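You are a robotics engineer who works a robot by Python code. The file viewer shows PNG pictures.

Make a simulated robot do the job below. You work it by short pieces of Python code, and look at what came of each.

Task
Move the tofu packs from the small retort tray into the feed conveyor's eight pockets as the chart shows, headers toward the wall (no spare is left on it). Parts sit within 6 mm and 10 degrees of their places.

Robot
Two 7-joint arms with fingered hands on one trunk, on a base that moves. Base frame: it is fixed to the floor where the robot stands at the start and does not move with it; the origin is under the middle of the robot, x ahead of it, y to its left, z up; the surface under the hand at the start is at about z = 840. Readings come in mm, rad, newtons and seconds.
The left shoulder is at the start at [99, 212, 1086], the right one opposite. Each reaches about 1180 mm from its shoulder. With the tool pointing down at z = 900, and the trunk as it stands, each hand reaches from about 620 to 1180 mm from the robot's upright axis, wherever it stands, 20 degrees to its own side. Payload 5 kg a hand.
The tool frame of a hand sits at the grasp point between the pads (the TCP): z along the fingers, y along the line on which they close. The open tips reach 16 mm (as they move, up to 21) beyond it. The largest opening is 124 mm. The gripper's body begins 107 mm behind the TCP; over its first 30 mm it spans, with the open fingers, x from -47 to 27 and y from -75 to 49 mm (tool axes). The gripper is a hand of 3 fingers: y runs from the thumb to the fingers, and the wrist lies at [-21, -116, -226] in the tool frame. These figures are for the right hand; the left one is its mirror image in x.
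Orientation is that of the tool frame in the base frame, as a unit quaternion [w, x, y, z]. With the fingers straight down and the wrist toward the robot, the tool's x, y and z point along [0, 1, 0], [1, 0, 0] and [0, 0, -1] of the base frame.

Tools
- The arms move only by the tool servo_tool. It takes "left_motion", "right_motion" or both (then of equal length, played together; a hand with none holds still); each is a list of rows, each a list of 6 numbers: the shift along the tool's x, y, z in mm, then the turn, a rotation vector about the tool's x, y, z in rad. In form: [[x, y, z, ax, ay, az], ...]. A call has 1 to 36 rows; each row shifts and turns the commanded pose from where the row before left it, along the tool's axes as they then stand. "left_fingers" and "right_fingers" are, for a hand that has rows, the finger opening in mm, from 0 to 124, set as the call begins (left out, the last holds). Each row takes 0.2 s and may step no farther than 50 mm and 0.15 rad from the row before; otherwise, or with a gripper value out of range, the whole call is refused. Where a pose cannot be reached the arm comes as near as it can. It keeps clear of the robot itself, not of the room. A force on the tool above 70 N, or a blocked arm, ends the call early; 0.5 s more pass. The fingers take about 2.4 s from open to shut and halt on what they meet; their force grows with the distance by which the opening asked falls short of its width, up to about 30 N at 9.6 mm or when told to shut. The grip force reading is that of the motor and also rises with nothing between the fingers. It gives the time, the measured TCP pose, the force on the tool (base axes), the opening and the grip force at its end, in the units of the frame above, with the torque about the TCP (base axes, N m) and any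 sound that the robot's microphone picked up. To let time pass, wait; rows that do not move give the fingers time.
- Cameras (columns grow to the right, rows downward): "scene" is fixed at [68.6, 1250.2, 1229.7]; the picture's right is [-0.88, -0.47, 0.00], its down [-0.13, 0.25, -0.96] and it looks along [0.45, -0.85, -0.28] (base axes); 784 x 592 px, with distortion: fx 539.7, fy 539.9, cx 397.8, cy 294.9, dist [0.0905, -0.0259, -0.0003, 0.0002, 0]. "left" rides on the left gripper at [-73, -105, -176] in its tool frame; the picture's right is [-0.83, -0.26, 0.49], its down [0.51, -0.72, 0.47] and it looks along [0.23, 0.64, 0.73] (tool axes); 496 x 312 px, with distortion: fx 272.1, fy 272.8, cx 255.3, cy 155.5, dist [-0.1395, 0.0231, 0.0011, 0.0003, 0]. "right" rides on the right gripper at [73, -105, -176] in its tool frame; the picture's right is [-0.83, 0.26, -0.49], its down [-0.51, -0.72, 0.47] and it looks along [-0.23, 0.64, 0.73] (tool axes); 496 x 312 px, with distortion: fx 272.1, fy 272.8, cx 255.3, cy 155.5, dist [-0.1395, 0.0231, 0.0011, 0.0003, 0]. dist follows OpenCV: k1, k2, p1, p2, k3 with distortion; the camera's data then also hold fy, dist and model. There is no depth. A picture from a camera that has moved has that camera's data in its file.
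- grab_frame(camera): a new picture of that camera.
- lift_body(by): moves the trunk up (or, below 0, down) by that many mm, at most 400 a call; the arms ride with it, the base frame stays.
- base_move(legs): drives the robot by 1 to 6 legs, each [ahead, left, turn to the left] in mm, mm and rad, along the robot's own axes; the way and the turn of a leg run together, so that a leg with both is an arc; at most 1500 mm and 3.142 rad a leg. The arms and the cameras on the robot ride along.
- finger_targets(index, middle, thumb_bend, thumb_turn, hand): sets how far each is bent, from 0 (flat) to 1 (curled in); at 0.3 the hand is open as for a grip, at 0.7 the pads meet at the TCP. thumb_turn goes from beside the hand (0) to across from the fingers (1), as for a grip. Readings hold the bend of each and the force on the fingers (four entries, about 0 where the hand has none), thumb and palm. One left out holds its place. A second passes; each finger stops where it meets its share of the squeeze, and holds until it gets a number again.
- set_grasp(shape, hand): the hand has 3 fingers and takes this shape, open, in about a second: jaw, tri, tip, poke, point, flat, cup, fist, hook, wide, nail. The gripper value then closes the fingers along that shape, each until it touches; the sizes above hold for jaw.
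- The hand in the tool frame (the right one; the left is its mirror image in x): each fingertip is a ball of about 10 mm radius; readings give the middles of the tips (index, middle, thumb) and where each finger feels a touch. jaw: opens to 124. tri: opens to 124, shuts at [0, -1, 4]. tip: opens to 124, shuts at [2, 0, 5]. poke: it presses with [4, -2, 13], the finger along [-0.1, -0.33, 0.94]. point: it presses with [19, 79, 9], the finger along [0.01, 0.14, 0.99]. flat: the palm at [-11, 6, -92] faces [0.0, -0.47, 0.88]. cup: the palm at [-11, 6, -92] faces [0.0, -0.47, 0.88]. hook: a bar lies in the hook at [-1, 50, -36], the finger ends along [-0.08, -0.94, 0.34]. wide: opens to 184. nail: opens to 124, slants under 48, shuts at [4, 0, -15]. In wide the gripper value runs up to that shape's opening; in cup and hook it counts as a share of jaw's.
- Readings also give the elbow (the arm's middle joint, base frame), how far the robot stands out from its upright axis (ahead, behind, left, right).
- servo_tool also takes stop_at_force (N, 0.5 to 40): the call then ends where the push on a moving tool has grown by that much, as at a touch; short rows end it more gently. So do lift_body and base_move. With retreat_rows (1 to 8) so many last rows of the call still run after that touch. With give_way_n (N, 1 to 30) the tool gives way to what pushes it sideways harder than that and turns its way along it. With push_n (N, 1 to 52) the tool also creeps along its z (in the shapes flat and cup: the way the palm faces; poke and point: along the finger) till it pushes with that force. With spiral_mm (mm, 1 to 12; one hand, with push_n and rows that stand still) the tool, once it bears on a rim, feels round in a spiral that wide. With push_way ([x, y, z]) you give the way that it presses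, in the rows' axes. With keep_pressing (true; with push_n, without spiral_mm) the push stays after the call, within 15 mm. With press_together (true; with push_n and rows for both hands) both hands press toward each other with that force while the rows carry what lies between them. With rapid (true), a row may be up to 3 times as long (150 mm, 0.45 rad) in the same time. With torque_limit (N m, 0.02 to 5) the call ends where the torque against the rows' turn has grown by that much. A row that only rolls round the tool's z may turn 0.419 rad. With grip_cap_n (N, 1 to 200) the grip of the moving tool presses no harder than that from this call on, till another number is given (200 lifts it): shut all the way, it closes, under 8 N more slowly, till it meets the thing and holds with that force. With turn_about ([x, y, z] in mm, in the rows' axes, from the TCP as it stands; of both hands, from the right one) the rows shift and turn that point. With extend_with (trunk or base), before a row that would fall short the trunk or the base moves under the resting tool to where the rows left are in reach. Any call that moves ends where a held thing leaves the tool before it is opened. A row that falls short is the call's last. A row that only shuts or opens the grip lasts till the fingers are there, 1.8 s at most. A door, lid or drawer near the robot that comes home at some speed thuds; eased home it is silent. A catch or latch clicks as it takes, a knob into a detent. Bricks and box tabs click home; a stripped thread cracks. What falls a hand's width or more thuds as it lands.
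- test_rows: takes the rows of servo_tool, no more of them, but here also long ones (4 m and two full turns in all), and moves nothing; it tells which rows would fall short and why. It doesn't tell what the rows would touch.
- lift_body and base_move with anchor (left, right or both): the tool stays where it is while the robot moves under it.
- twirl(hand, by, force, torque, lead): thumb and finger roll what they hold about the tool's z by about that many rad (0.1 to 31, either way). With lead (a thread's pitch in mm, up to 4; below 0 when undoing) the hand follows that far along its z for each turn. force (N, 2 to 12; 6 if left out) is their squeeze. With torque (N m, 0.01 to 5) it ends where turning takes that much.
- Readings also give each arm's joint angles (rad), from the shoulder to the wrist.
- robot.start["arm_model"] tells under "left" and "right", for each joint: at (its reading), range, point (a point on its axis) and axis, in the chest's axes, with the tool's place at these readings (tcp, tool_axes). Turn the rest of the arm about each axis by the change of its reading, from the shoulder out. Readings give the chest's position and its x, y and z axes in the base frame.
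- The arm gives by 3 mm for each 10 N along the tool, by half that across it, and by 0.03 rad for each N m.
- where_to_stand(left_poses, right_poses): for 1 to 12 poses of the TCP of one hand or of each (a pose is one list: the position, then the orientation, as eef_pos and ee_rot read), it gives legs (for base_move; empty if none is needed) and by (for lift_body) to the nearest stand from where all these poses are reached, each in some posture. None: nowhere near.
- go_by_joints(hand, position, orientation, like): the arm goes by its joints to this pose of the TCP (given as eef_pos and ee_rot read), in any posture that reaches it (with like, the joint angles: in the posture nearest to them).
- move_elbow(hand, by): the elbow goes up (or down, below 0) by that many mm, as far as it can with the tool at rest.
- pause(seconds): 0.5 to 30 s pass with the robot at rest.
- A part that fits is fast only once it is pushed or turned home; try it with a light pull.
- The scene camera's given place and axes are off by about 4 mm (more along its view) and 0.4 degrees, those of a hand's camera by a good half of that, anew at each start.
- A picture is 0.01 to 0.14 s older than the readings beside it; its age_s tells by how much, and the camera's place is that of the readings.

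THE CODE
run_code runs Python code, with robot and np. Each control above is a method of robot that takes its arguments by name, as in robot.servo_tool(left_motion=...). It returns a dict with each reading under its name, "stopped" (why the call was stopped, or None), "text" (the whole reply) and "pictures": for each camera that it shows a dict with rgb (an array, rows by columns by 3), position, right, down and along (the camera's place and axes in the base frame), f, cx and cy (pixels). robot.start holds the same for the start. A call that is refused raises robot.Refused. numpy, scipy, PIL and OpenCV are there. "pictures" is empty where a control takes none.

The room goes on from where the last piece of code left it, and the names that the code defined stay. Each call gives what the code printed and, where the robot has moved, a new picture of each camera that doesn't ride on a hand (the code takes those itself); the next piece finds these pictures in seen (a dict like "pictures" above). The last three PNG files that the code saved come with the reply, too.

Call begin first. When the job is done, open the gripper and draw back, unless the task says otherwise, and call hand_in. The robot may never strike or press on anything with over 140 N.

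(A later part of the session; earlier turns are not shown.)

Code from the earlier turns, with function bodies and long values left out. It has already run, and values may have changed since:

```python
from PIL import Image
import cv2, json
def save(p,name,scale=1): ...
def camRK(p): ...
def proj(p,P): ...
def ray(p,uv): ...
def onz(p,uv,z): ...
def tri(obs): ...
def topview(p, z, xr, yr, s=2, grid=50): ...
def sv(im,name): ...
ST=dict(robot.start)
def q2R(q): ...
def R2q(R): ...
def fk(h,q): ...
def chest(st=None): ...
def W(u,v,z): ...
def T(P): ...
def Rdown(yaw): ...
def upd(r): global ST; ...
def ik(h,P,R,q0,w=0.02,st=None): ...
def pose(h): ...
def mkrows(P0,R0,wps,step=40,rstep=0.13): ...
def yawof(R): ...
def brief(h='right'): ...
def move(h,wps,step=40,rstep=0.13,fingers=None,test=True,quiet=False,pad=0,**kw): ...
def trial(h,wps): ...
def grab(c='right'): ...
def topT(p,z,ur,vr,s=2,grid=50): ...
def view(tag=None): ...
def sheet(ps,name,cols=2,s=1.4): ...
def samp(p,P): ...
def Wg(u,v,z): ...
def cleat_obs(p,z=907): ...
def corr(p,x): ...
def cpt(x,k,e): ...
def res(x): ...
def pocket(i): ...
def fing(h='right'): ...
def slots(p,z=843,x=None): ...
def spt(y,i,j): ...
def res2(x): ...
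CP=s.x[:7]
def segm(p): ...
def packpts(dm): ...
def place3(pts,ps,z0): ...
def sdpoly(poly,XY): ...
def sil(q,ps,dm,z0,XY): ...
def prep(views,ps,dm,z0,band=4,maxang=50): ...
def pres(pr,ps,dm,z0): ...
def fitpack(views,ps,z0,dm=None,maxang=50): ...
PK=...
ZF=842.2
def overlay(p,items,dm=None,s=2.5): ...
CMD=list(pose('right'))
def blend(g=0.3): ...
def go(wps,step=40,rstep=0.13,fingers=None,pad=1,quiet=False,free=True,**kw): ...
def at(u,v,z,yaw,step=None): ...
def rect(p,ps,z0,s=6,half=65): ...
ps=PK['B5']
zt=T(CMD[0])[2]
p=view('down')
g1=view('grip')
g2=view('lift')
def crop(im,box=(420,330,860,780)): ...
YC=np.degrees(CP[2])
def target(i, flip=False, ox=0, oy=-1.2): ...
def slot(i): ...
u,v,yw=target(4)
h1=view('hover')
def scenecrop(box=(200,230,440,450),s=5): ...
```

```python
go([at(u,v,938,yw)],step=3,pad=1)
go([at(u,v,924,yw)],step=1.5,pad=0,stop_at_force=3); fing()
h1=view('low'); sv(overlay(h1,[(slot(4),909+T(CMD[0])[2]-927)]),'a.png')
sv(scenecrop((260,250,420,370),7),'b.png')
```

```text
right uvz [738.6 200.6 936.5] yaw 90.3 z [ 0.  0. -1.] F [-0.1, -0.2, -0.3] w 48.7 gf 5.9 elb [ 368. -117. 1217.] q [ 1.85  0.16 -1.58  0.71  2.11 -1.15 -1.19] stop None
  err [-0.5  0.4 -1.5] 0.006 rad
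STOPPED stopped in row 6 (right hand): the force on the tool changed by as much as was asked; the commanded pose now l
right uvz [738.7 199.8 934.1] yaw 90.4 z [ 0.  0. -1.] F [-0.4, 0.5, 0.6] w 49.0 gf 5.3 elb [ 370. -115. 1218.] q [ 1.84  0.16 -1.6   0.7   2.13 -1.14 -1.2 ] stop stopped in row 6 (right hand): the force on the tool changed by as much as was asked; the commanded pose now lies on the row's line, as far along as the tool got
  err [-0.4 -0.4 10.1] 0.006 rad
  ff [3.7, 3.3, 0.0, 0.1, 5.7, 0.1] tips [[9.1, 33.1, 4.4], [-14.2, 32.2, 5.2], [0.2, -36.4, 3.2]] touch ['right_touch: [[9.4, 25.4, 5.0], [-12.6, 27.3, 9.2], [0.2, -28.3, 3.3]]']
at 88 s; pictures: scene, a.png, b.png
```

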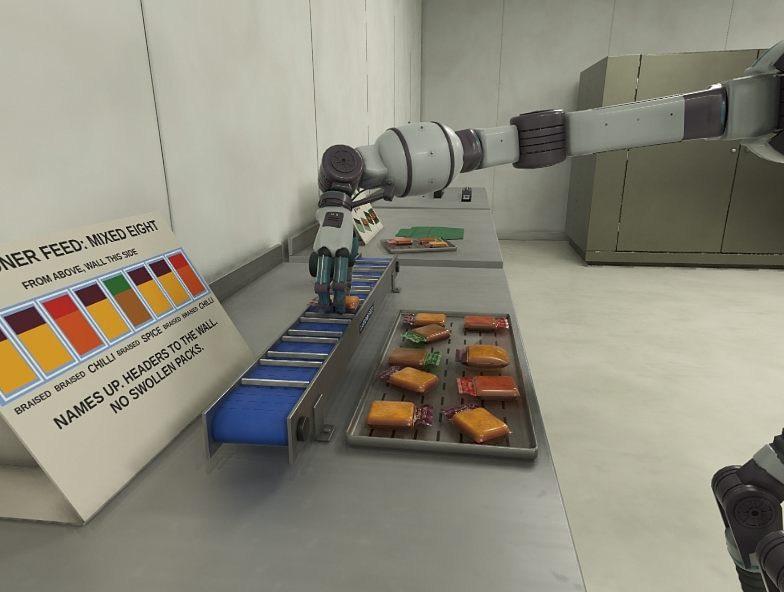

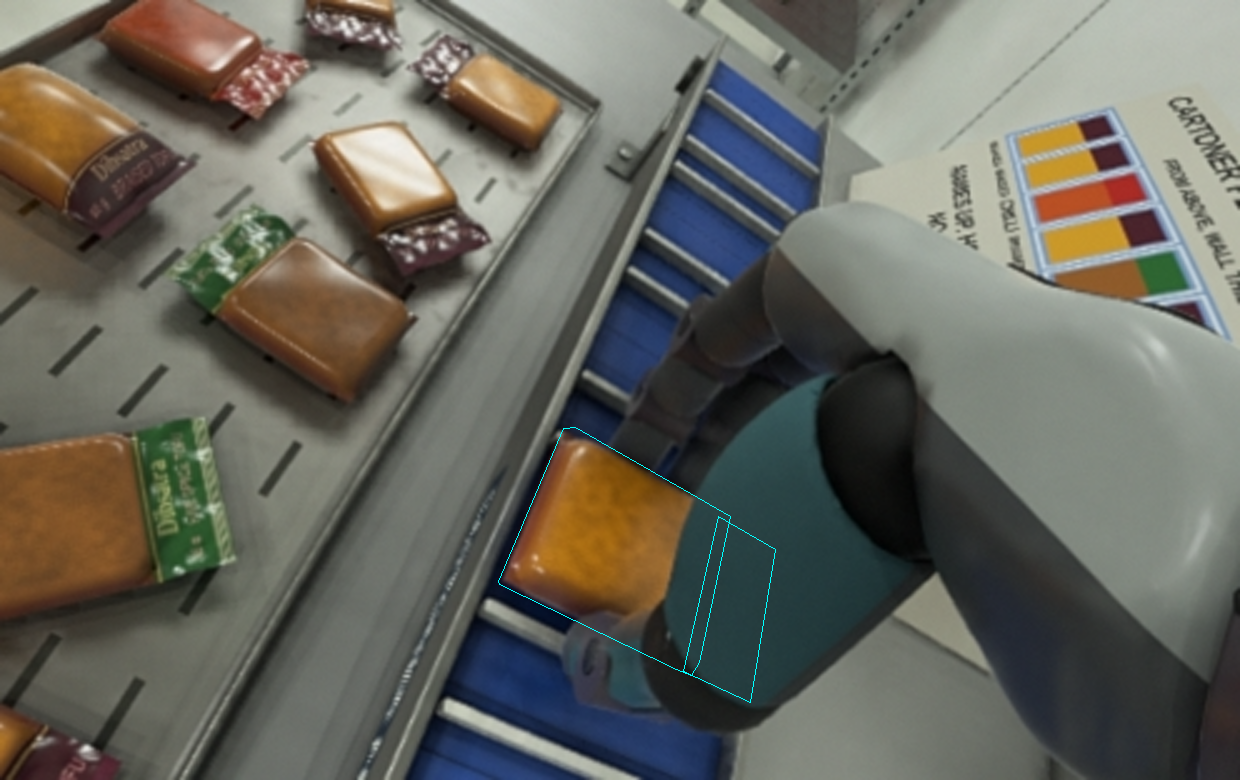

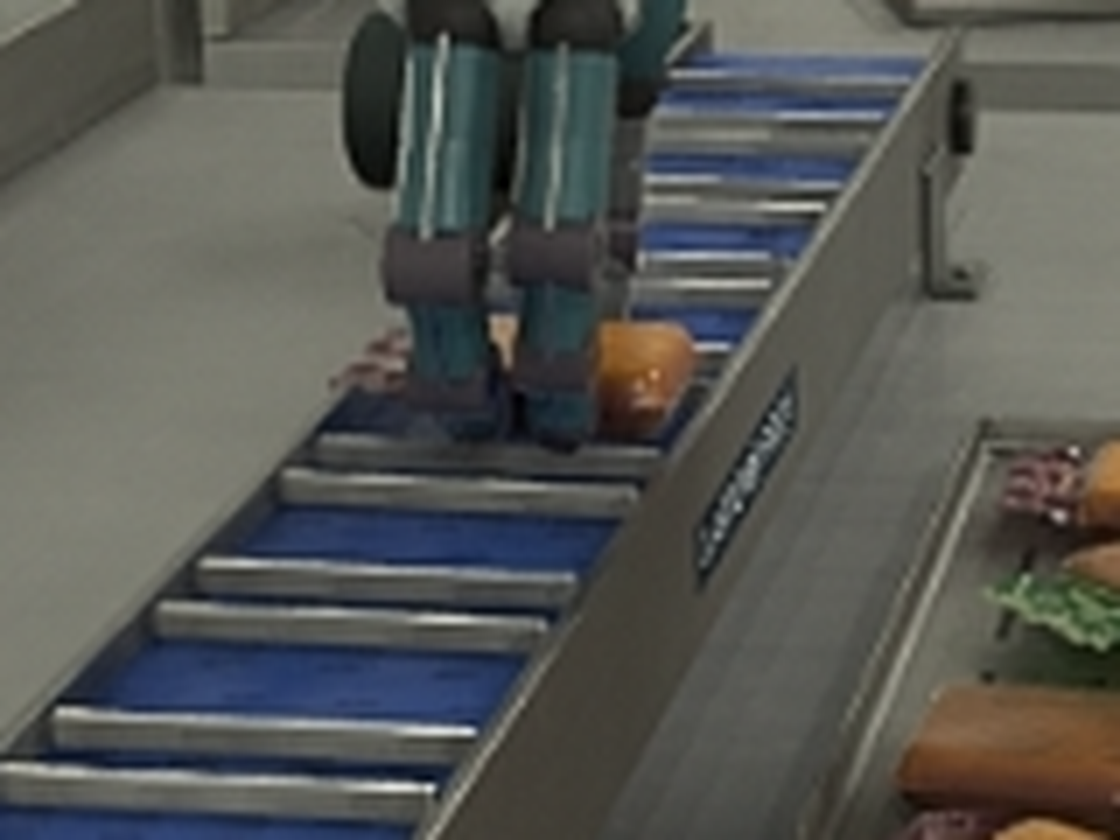

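```python
z=T(CMD[0])[2]+0.5
go([at(u,v,z,yw)],pad=0,free=False,quiet=True)
go([at(u,v,z,yw)],pad=4,fingers=68,free=False); fing()
go([at(u,v,965,yw,10),at(u+55,v-30,985,yw-10)],pad=2)
c1=view('chk'); sv(overlay(c1,[(slot(4),909)]),'a.png')
sv(scenecrop((260,250,420,370),7),'b.png')
sv(rect(c1,slot(4),909),'c.png')
```

```text
right uvz [738.7 199.9 933.9] yaw 90.4 z [ 0.  0. -1.] F [-0.1, 0.1, 0.2] w 65.4 gf 0.1 elb [ 370. -115. 1218.] q [ 1.85  0.15 -1.6   0.7   2.13 -1.14 -1.2 ] stop None
  err [-0.4 -0.3 -0.7] 0.004 rad
  ff [0.0, 0.0, 0.0, 0.0, 0.1, 0.0] tips [[8.3, 43.0, 5.5], [-15.0, 42.7, 5.1], [-2.0, -44.6, 2.7]] touch []
right uvz [795.6 169.9 985.3] yaw 80.6 z [ 0. -0. -1.] F [-0.3, -0.2, 0.2] w 65.5 gf 0.0 elb [ 374.  -68. 1239.] q [ 1.89  0.06 -1.54  0.42  2.1  -1.21 -1.18] stop None
  err [ 1.5 -0.2  0.3] 0.003 rad
at 93 s; pictures: scene, a.png, b.png, c.png
```

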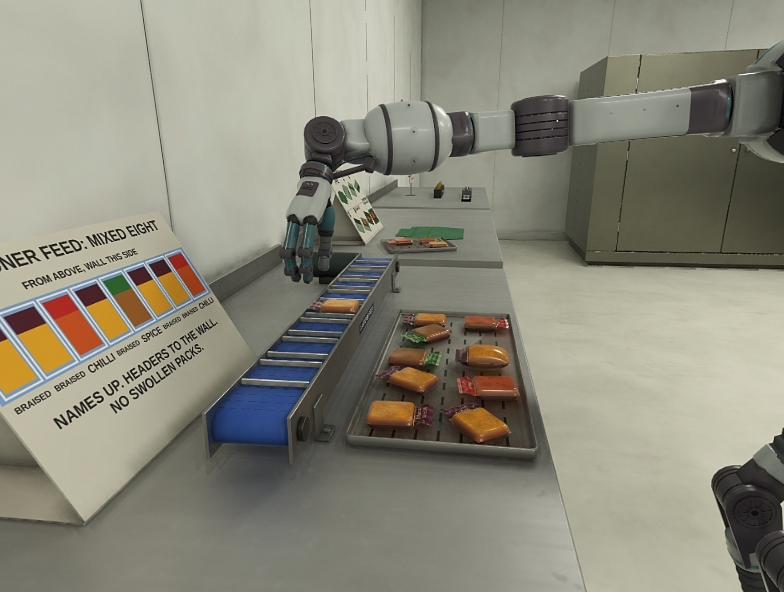

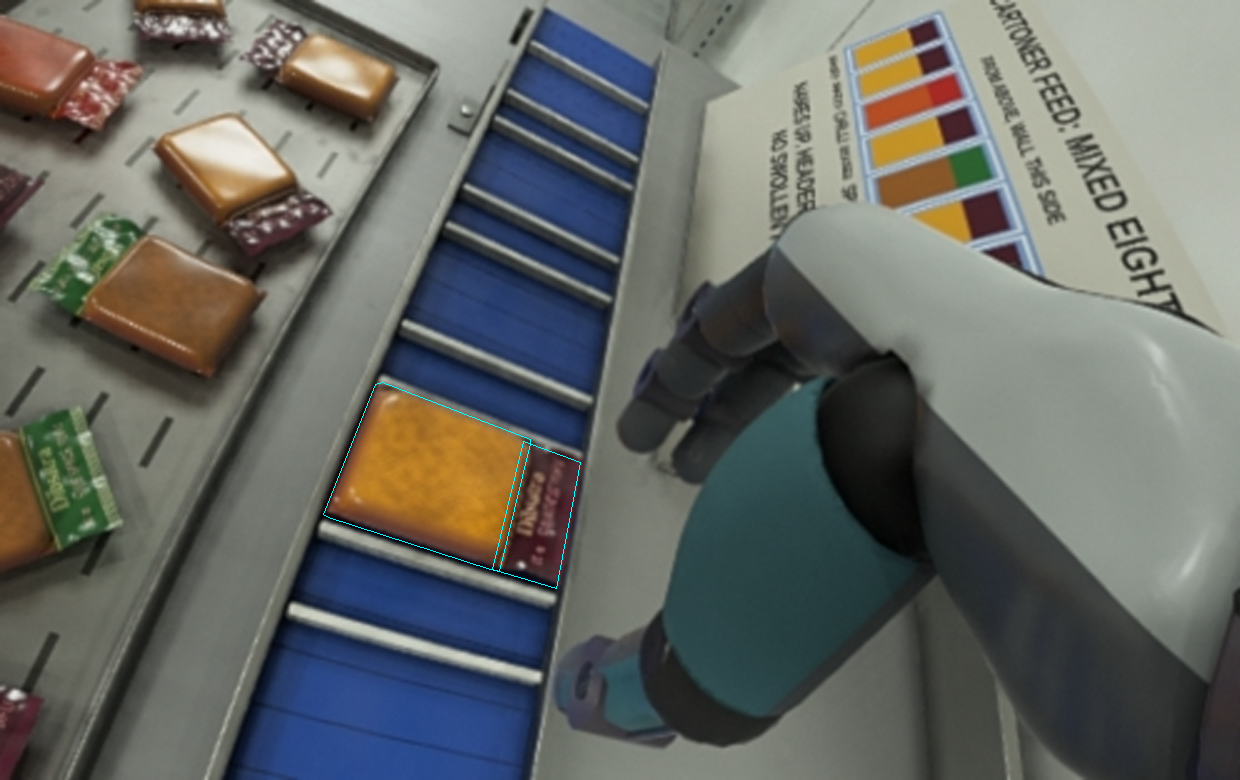

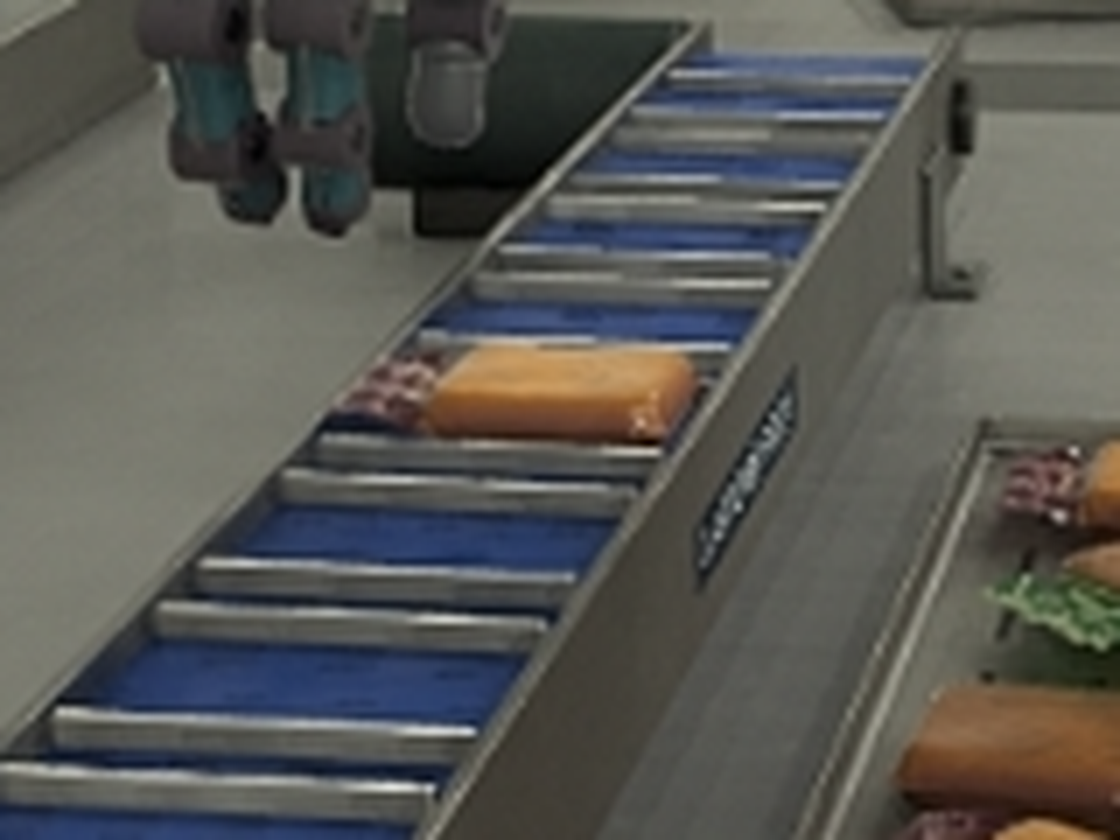

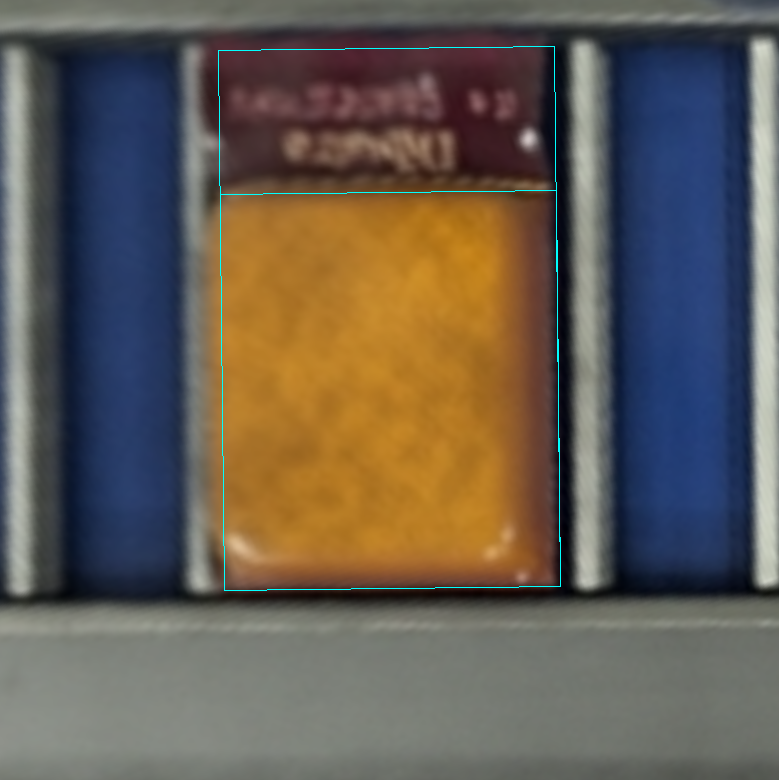

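```python
def curyaw(): return yawof(CMD[1])
def approach(k,yw,op=70,zhi=975):
    ps=PK[k]; c=T(CMD[0]); y0=curyaw()
    wps=[]
    if c[2]<zhi-3: wps.append(at(c[0],c[1],zhi,y0))
    wps+= [at((c[0]+ps[0])/2,(c[1]+ps[1])/2,zhi,(y0+yw)/2),at(ps[0],ps[1],zhi-20,yw)]
    t=trial('right',wps+[at(ps[0],ps[1],860,yw)]).split('\n')[0]; print(t)
    if 'every row' not in t: return None
    go(wps,fingers=op,quiet=True)
    go([at(ps[0],ps[1],900,yw)],step=15,pad=1,quiet=True)
    go([at(ps[0],ps[1],884,yw)],step=8,pad=2); fing()
    p=view('pre'); sv(overlay(p,[(ps,ZF)]),'a.png'); return p
def grip(k,yw):
    ps=PK[k]
    go([at(ps[0],ps[1],866,yw)],step=4,pad=0,stop_at_force=3,quiet=True)
    if ST['stopped']: fing(); sv(overlay(view('x'),[(ps,ZF)]),'a.png'); return False
    go([at(ps[0],ps[1],855,yw)],step=1.5,pad=0,stop_at_force=3); fing()
    z=T(CMD[0])[2]
    if z>863.5: sv(overlay(view('x'),[(ps,ZF)]),'a.png'); return False
    go([at(ps[0],ps[1],z+0.3,yw)],pad=5,fingers=35,grip_cap_n=6,free=False); fing()
    g1=view('grip')
    go([at(ps[0],ps[1],z+25,yw)],step=5,pad=2); fing()
    g2=view('lift')
    sv(cv2.resize(np.hstack([crop(overlay(g1,[(ps,ZF)])),crop(overlay(g2,[(ps,ZF+24.7)]))]),None,fx=1.4,fy=1.4),'a.png'); return True
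approach('S2',PK['S2'][2]+90,68);
```

```text
every row is in reach
right uvz [570.8 140.3 883.4] yaw 134.2 z [-0.  0. -1.] F [0.2, 0.8, -0.6] w 65.4 gf 0.0 elb [ 344. -223. 1190.] q [ 1.78  0.38 -1.61  1.18  2.1  -1.41 -1.64] stop None
  err [-0.5  1.  -0.6] 0.004 rad
  ff [0.0, 0.0, 0.0, 0.0, 0.1, 0.0] tips [[8.3, 43.0, 5.5], [-15.0, 42.7, 5.1], [-2.0, -44.6, 2.7]] touch []
at 97 s; pictures: scene, a.png
```

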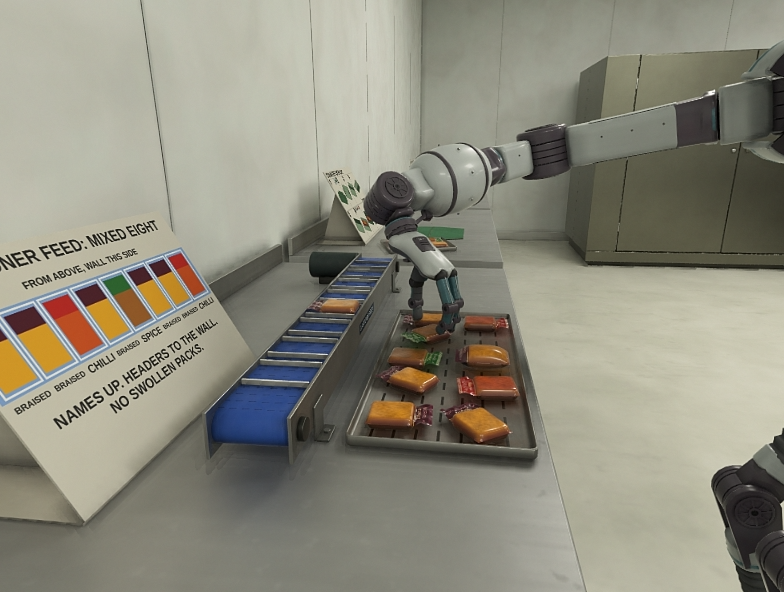

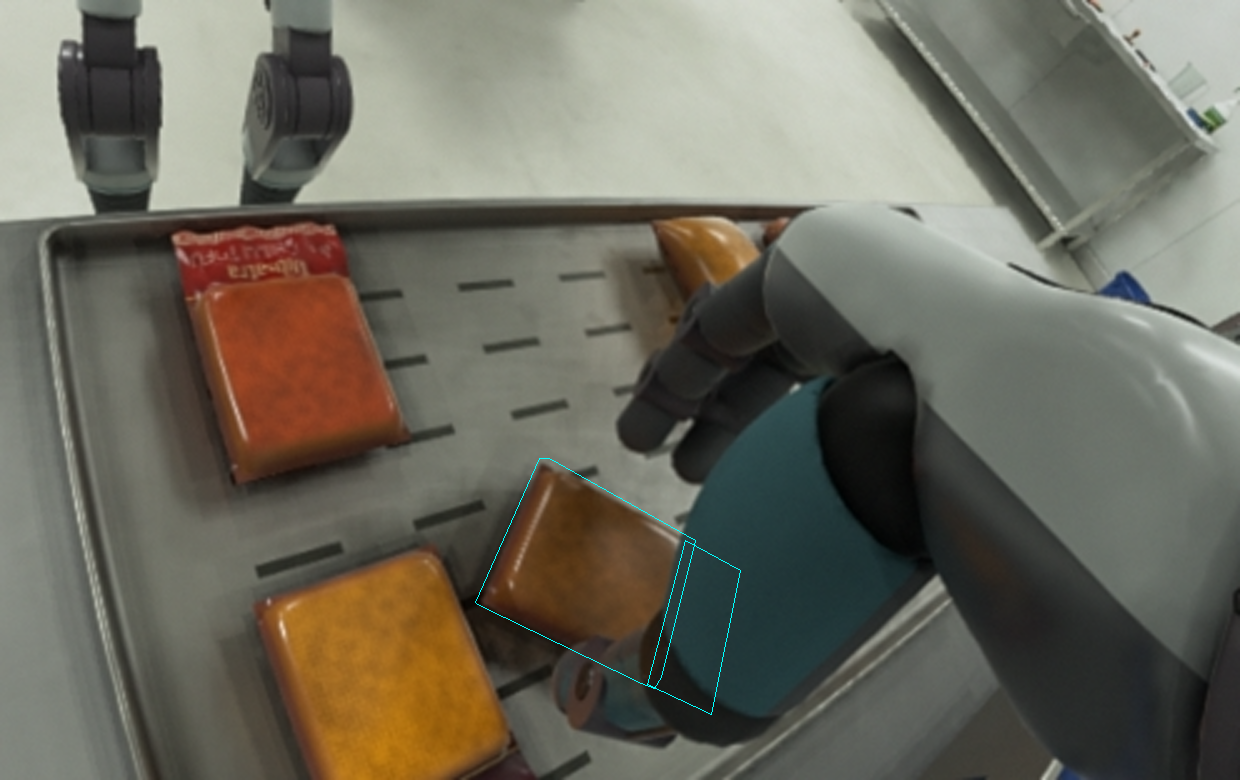

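```python
print(grip('S2',PK['S2'][2]+90))
```

```text
STOPPED stopped in row 7 (right hand): the force on the tool changed by as much as was asked; the commanded pose now l
right uvz [570.3 138.8 859.1] yaw 134.2 z [-0.  0. -1.] F [-0.2, 0.8, 0.3] w 67.2 gf 0.1 elb [ 342. -216. 1178.] q [ 1.75  0.37 -1.62  1.15  2.09 -1.39 -1.66] stop stopped in row 7 (right hand): the force on the tool changed by as much as was asked; the commanded pose now lies on the row's line, as far along as the tool got
  err [-1.  -0.5  4.1] 0.004 rad
  ff [0.1, 0.0, 0.0, 0.0, 0.1, 0.0] tips [[8.1, 43.7, 5.4], [-15.0, 42.7, 5.1], [-0.2, -45.0, 2.9]] touch []
right uvz [570.4 138.5 859.3] yaw 134.0 z [-0. -0. -1.] F [-0.2, -0.7, 0.5] w 50.1 gf 6.0 elb [ 342. -216. 1178.] q [ 1.75  0.37 -1.62  1.16  2.09 -1.39 -1.66] stop None
  err [-0.9 -0.8 -0.1] 0.002 rad
  ff [3.1, 1.5, 0.0, 0.0, 5.5, 0.1] tips [[9.0, 32.9, 5.3], [-14.5, 33.8, 4.5], [1.0, -35.6, 3.1]] touch ['right_touch: [[8.6, 25.8, 5.2], [-15.4, 26.4, 3.7], [0.7, -28.5, 6.0]]']
right uvz [570.7 138.6 884.7] yaw 134.0 z [-0.  0. -1.] F [-0.7, -0.3, -0.3] w 50.1 gf 6.1 elb [ 342. -218. 1190.] q [ 1.77  0.38 -1.6   1.18  2.09 -1.41 -1.64] stop None
  err [-0.6 -0.7  0.6] 0.003 rad
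  ff [3.2, 1.6, 0.1, 0.0, 4.8, 0.1] tips [[9.0, 32.9, 5.3], [-14.5, 33.8, 4.5], [1.0, -35.6, 3.1]] touch ['right_touch: [[9.2, 26.1, 5.3], [-15.5, 26.6, 4.1], [0.3, -27.0, 3.9]]']
True
at 103 s; pictures: scene, a.png
```

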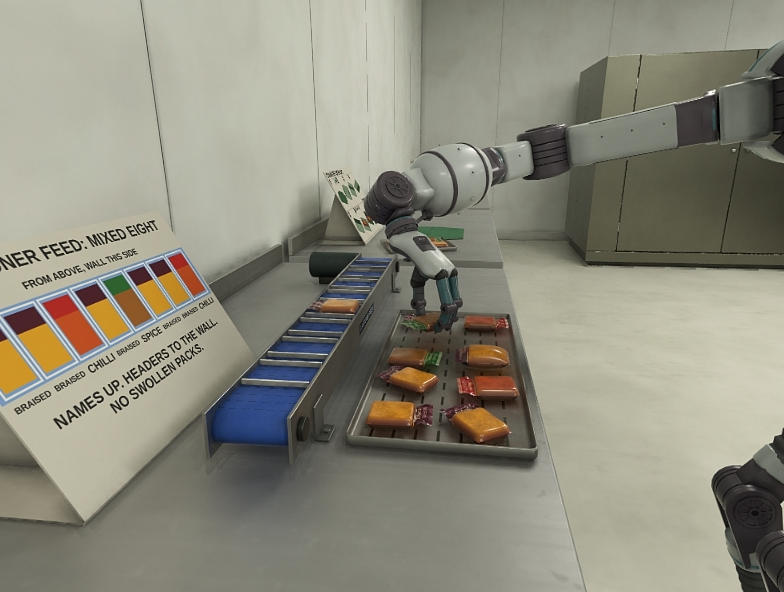

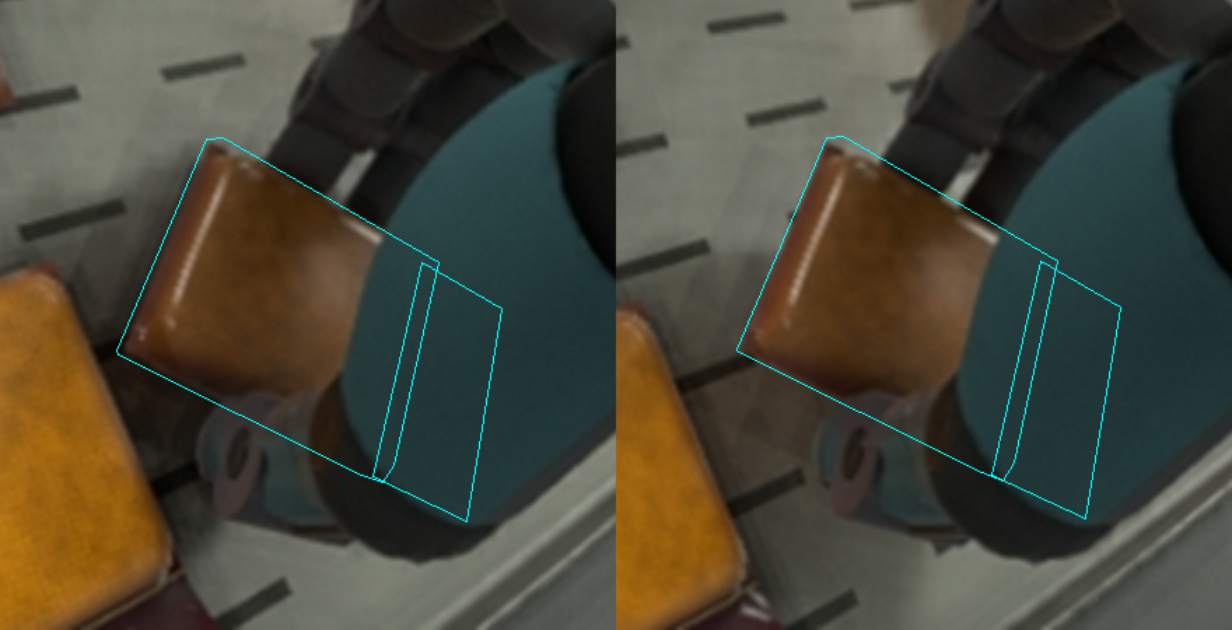

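```python
def carry(i,flip=False,ox=0,oy=-1.0,via=None):
    global TG
    u,v,yw=target(i,flip,ox,oy); TG=(u,v,yw,i); c=T(CMD[0]); y0=curyaw()
    wps=[at(c[0],c[1],970,y0,25)]+(via or [])+[at(u,v,970,yw,30)]
    t=trial('right',wps+[at(u,v,930,yw)]).split('\n')[0]; print(t)
    if 'every row' not in t: return False
    go(wps,pad=1,quiet=True,rstep=0.11)
    go([at(u,v,950,yw)],step=8,pad=1,quiet=True)
    go([at(u,v,943,yw)],step=4,pad=1,quiet=True)
    go([at(u,v,939,yw)],step=3,pad=1); fing()
    go([at(u,v,925,yw)],step=1.2,pad=0,stop_at_force=3); fing()
    h1=view('low'); sv(overlay(h1,[(slot(i),909+T(CMD[0])[2]-927)]),'a.png'); return True
def release(look=(55,-30,-10)):
    u,v,yw,i=TG; z=T(CMD[0])[2]+0.5
    go([at(u,v,z,yw)],pad=0,free=False,quiet=True)
    go([at(u,v,z,yw)],pad=4,fingers=68,free=False,quiet=True); fing()
    go([at(u,v,965,yw,10),at(u+look[0],v+look[1],985,yw+look[2])],pad=2)
    c1=view('chk'); sv(overlay(c1,[(slot(i),909)]),'b.png'); sv(rect(c1,slot(i),909,5),'c.png'); return c1
carry(5)
```

```text
every row is in reach
right uvz [739.9 105.5 939.9] yaw 91.0 z [ 0.    0.01 -1.  ] F [-0.4, 0.5, -1.6] w 49.7 gf 6.1 elb [ 356. -185. 1218.] q [ 1.84  0.3  -1.57  0.78  2.12 -1.2  -1.26] stop None
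  err [-0.2  0.6  0.9] 0.009 rad
  ff [3.8, 1.6, 0.1, 0.1, 5.3, 0.1] tips [[9.0, 32.9, 5.3], [-15.2, 33.9, 4.2], [1.0, -35.6, 3.1]] touch ['right_touch: [[8.8, 26.3, 4.5], [-15.0, 25.3, 4.7], [-0.2, -26.7, 3.5]]']
STOPPED stopped in row 8 (right hand): the force on the tool changed by as much as was asked; the commanded pose now l
right uvz [740.5 105.4 933.8] yaw 90.7 z [ 0.    0.01 -1.  ] F [-0.2, -0.4, -0.7] w 49.8 gf 5.9 elb [ 359. -182. 1214.] q [ 1.83  0.3  -1.56  0.77  2.12 -1.2  -1.26] stop stopped in row 8 (right hand): the force on the tool changed by as much as was asked; the commanded pose now lies on the row's line, as far along as the tool got
  err [0.4 0.4 8.8] 0.006 rad
  ff [3.4, 3.1, 0.0, 0.0, 5.4, 0.1] tips [[9.0, 32.9, 5.3], [-14.6, 33.9, 3.2], [1.0, -35.6, 3.1]] touch ['right_touch: [[8.7, 25.9, 4.5], [-13.8, 27.2, 9.7], [-0.5, -27.6, 2.1]]']
at 110 s; pictures: scene, a.png
```

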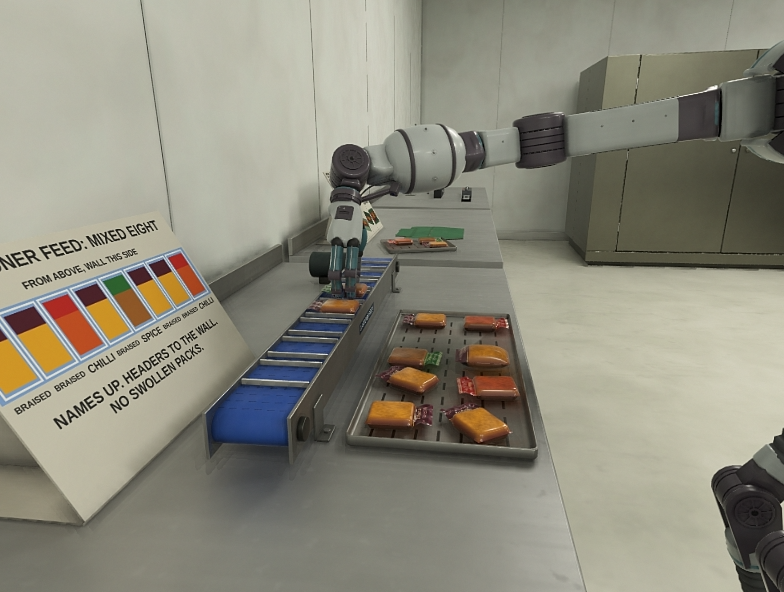

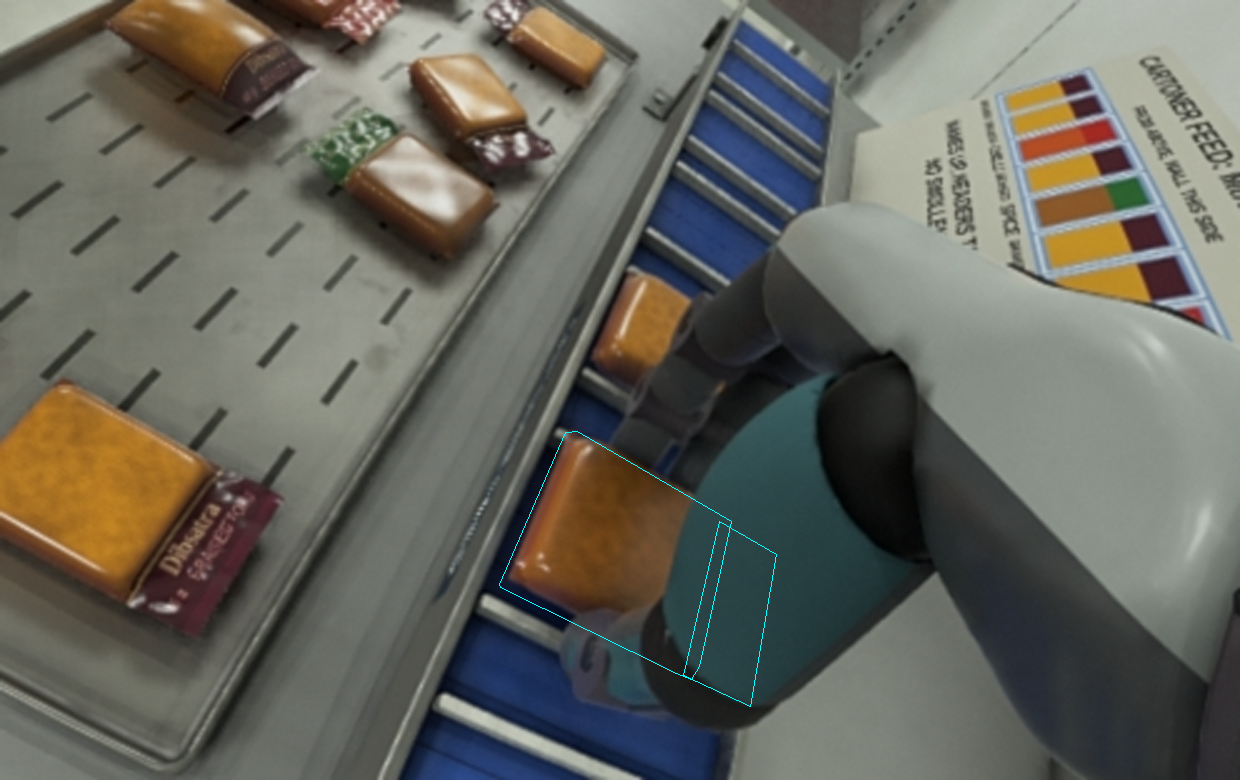

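```python
TG=(TG[0]-1.2,)+TG[1:]
release();
```

```text
ff [0.0, 0.0, 0.0, 0.0, 0.0, 0.0] tips [[9.5, 42.5, 4.4], [-14.8, 43.2, 3.6], [0.1, -45.2, 3.4]] touch []
right uvz [792.3  74.2 985.8] yaw 80.4 z [ 0. -0. -1.] F [-0.1, -0.1, 0.2] w 67.7 gf 0.0 elb [ 365. -158. 1238.] q [ 1.88  0.25 -1.52  0.59  2.08 -1.22 -1.18] stop None
  err [-1.6 -0.7  0.8] 0.005 rad
at 115 s; pictures: scene, b.png, c.png
```

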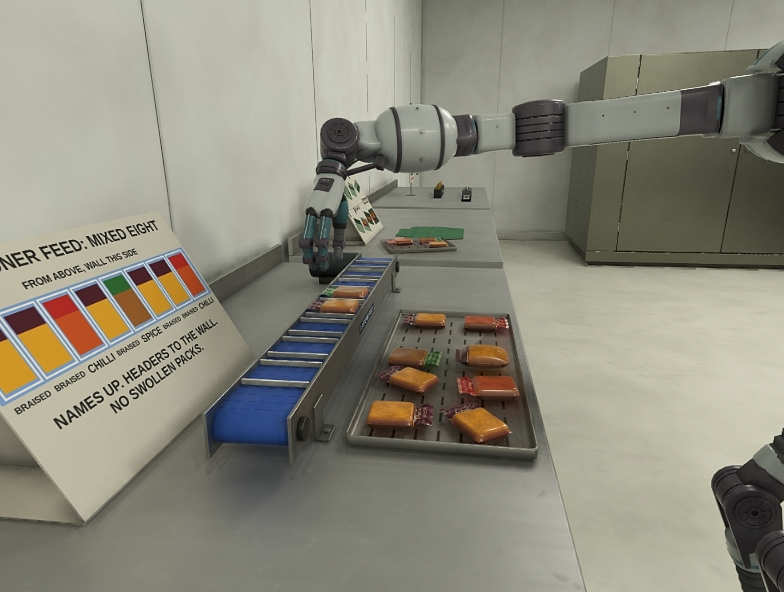

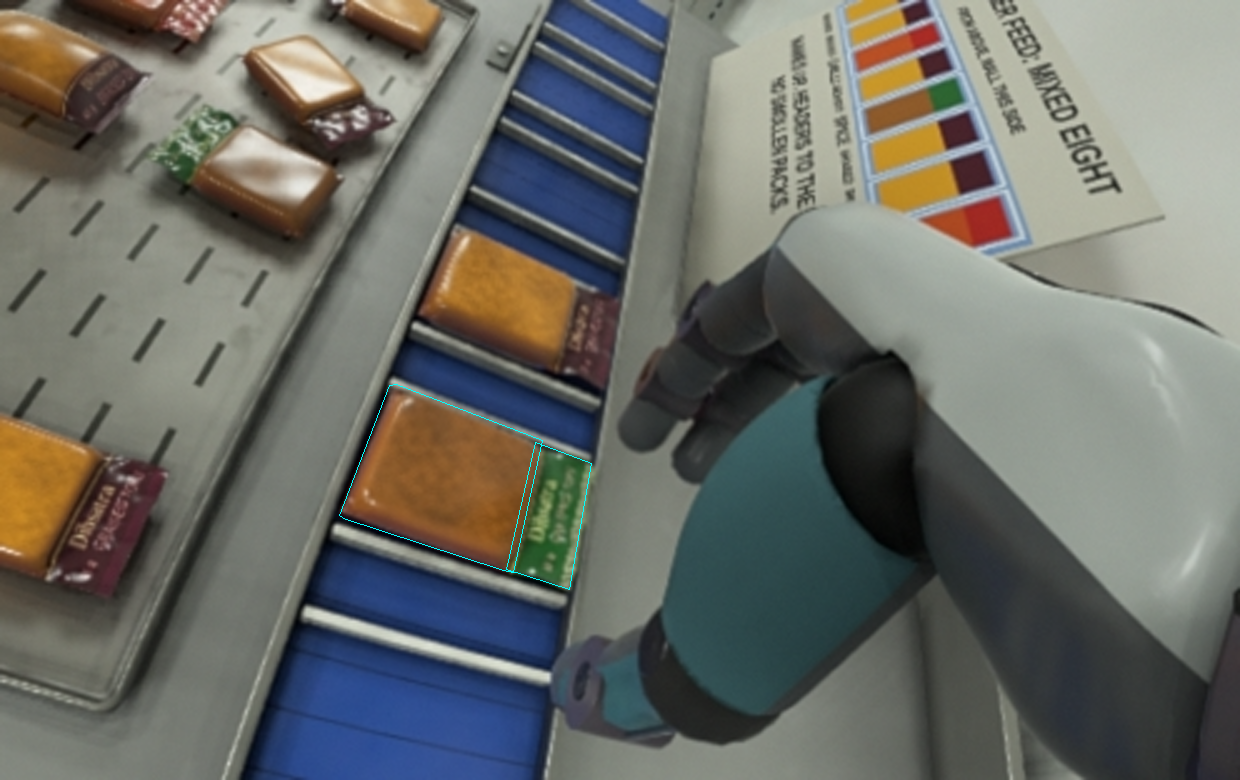

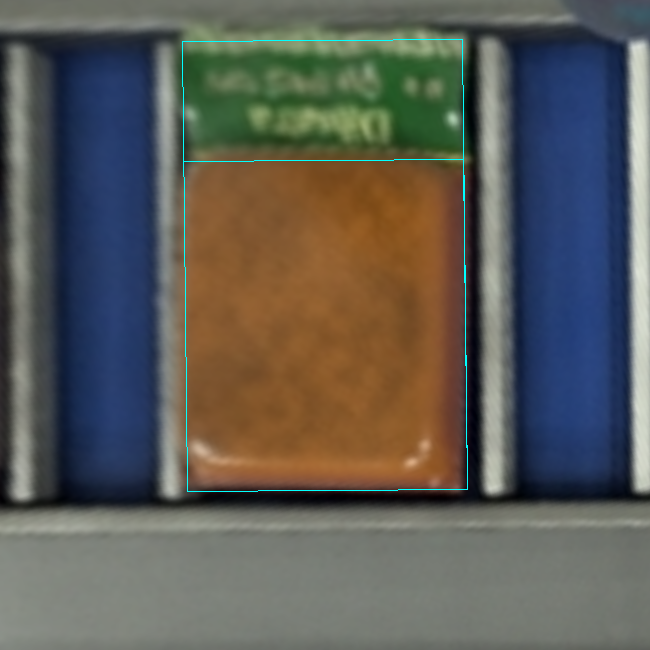

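```python
approach('B3',PK['B3'][2]+90,66);
import shutil; shutil.copy('a.png','b.png')
print(grip('B3',PK['B3'][2]+90))
```

```text
every row is in reach
right uvz [580.8  62.4 884.5] yaw 90.8 z [-0. -0. -1.] F [0.5, -0.1, -0.1] w 66.5 gf 0.1 elb [ 286. -346. 1204.] q [ 1.79  0.67 -1.65  1.48  1.98 -0.94 -0.99] stop None
  err [1.8 0.3 0.5] 0.003 rad
  ff [0.0, 0.0, 0.0, 0.0, 0.1, 0.1] tips [[9.5, 42.5, 4.4], [-15.7, 43.4, 4.7], [-0.2, -43.9, 4.1]] touch []
STOPPED stopped in row 7 (right hand): the force on the tool changed by as much as was asked; the commanded pose now l
right uvz [579.9  62.4 860.1] yaw 90.8 z [-0. -0. -1.] F [0.4, 0.5, 0.2] w 66.2 gf 0.0 elb [ 285. -338. 1195.] q [ 1.76  0.66 -1.66  1.46  1.97 -0.92 -1.01] stop stopped in row 7 (right hand): the force on the tool changed by as much as was asked; the commanded pose now lies on the row's line, as far along as the tool got
  err [1.  0.3 5.1] 0.003 rad
  ff [0.6, 0.0, 0.0, 0.0, 0.0, 0.1] tips [[8.2, 43.5, 5.6], [-14.3, 43.0, 4.0], [-0.2, -43.9, 4.1]] touch ['right_touch: [[13.5, 44.5, 16.2], -, -]']
right uvz [578.   62.6 860.4] yaw 91.2 z [ 0. -0. -1.] F [0.2, 0.6, 1.6] w 49.5 gf 6.2 elb [ 285. -338. 1195.] q [ 1.76  0.66 -1.66  1.46  1.98 -0.92 -1.02] stop None
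  err [-1.   0.5 -0. ] 0.004 rad
  ff [3.8, 1.6, 0.1, 0.0, 4.5, 0.1] tips [[9.4, 33.3, 5.5], [-15.4, 33.3, 4.8], [-0.3, -35.5, 3.0]] touch ['right_touch: [[10.4, 28.5, 7.1], [-15.5, 25.1, 5.2], [-0.5, -26.7, 3.7]]']
right uvz [578.   63.  884.9] yaw 91.2 z [ 0. -0. -1.] F [0.7, 0.2, -1.3] w 48.3 gf 6.2 elb [ 283. -347. 1202.] q [ 1.78  0.67 -1.64  1.48  1.97 -0.95 -0.99] stop None
  err [-0.9  0.9 -0.2] 0.004 rad
  ff [3.1, 1.5, 0.1, 0.0, 4.7, 0.0] tips [[9.4, 33.3, 5.5], [-15.4, 33.3, 4.8], [-0.1, -36.2, 3.3]] touch ['right_touch: [[9.8, 26.2, 5.1], [-15.2, 26.2, 5.4], [0.6, -26.7, 3.6]]']
True
at 125 s; pictures: scene, b.png, a.png
```

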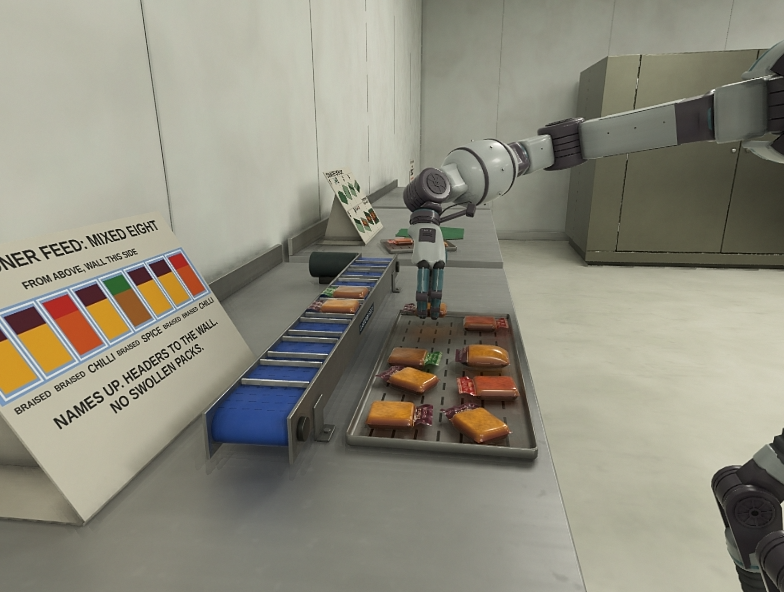

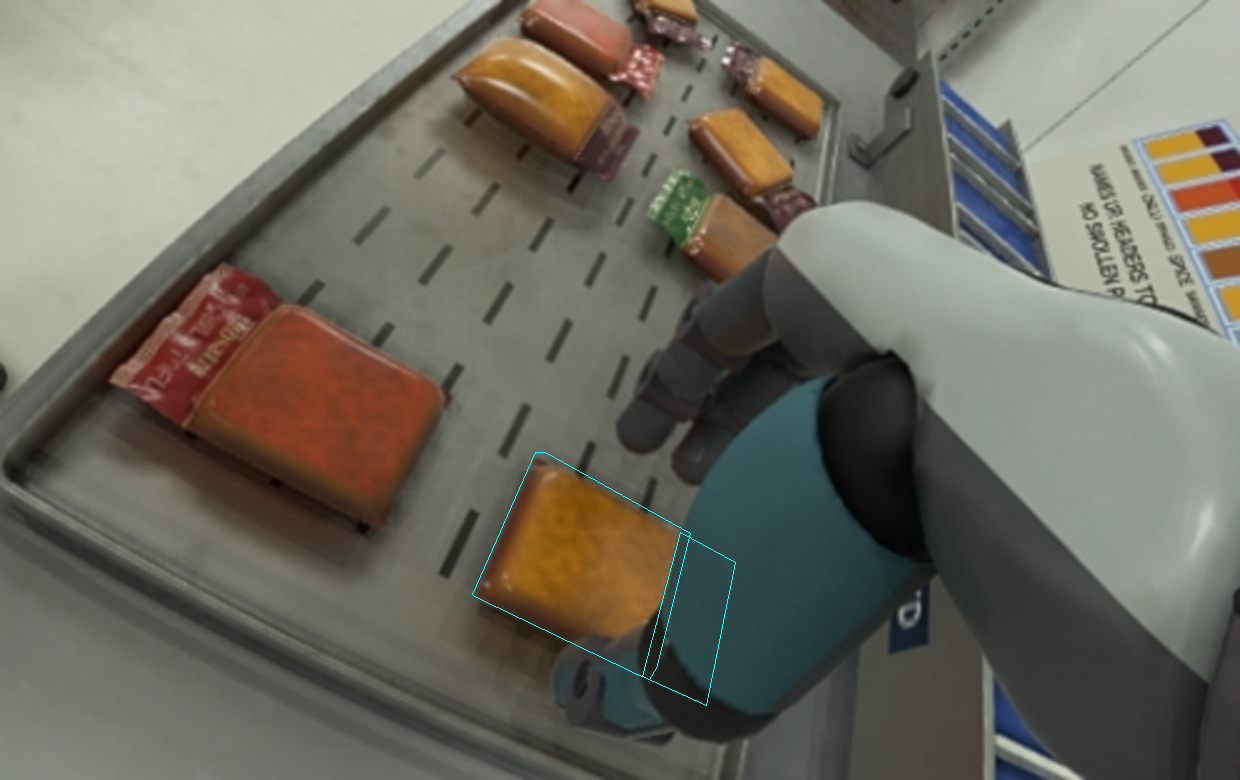

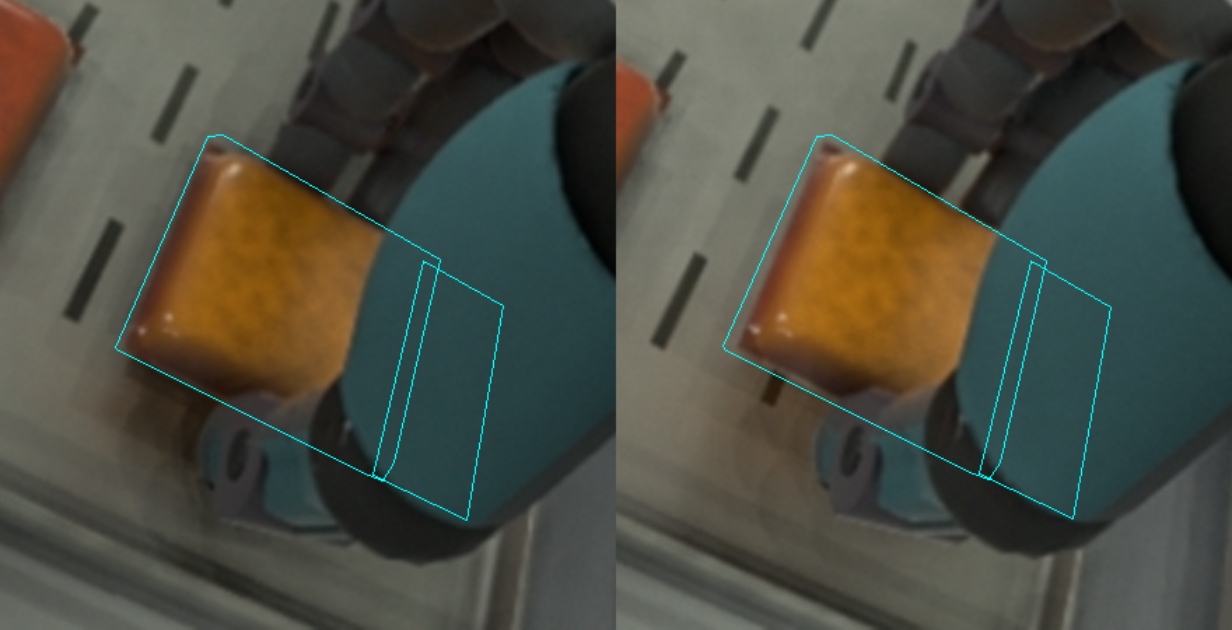

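```python
carry(6,ox=-1.2)
```

```text
every row is in reach
right uvz [738.3   9.7 938.2] yaw 90.7 z [ 0. -0. -1.] F [-0.4, 0.2, -0.9] w 48.0 gf 6.4 elb [ 342. -236. 1220.] q [ 1.84  0.42 -1.55  0.8   2.13 -1.25 -1.34] stop None
  err [-1.5 -0.2 -0.8] 0.003 rad
  ff [3.4, 1.9, 0.1, 0.0, 5.2, 0.0] tips [[9.4, 33.9, 5.0], [-15.4, 33.3, 4.8], [-0.1, -36.2, 3.3]] touch ['right_touch: [[9.2, 25.3, 5.4], [-15.1, 25.9, 5.5], [-0.2, -27.5, 3.5]]']
STOPPED stopped in row 8 (right hand): the force on the tool changed by as much as was asked; the commanded pose now l
right uvz [738.7   9.7 933.8] yaw 90.7 z [ 0. -0. -1.] F [0.6, -0.1, 0.8] w 48.0 gf 6.7 elb [ 344. -235. 1213.] q [ 1.83  0.41 -1.54  0.8   2.13 -1.25 -1.35] stop stopped in row 8 (right hand): the force on the tool changed by as much as was asked; the commanded pose now lies on the row's line, as far along as the tool got
  err [-1.2 -0.2  8.8] 0.003 rad
  ff [3.3, 3.1, 0.0, 0.0, 5.2, 0.0] tips [[8.7, 33.2, 5.3], [-15.4, 33.3, 4.8], [-0.1, -36.2, 3.3]] touch ['right_touch: [[8.4, 26.6, 5.2], [-12.3, 28.8, 7.9], [1.0, -27.5, 4.3]]']
at 132 s; pictures: scene, a.png
```

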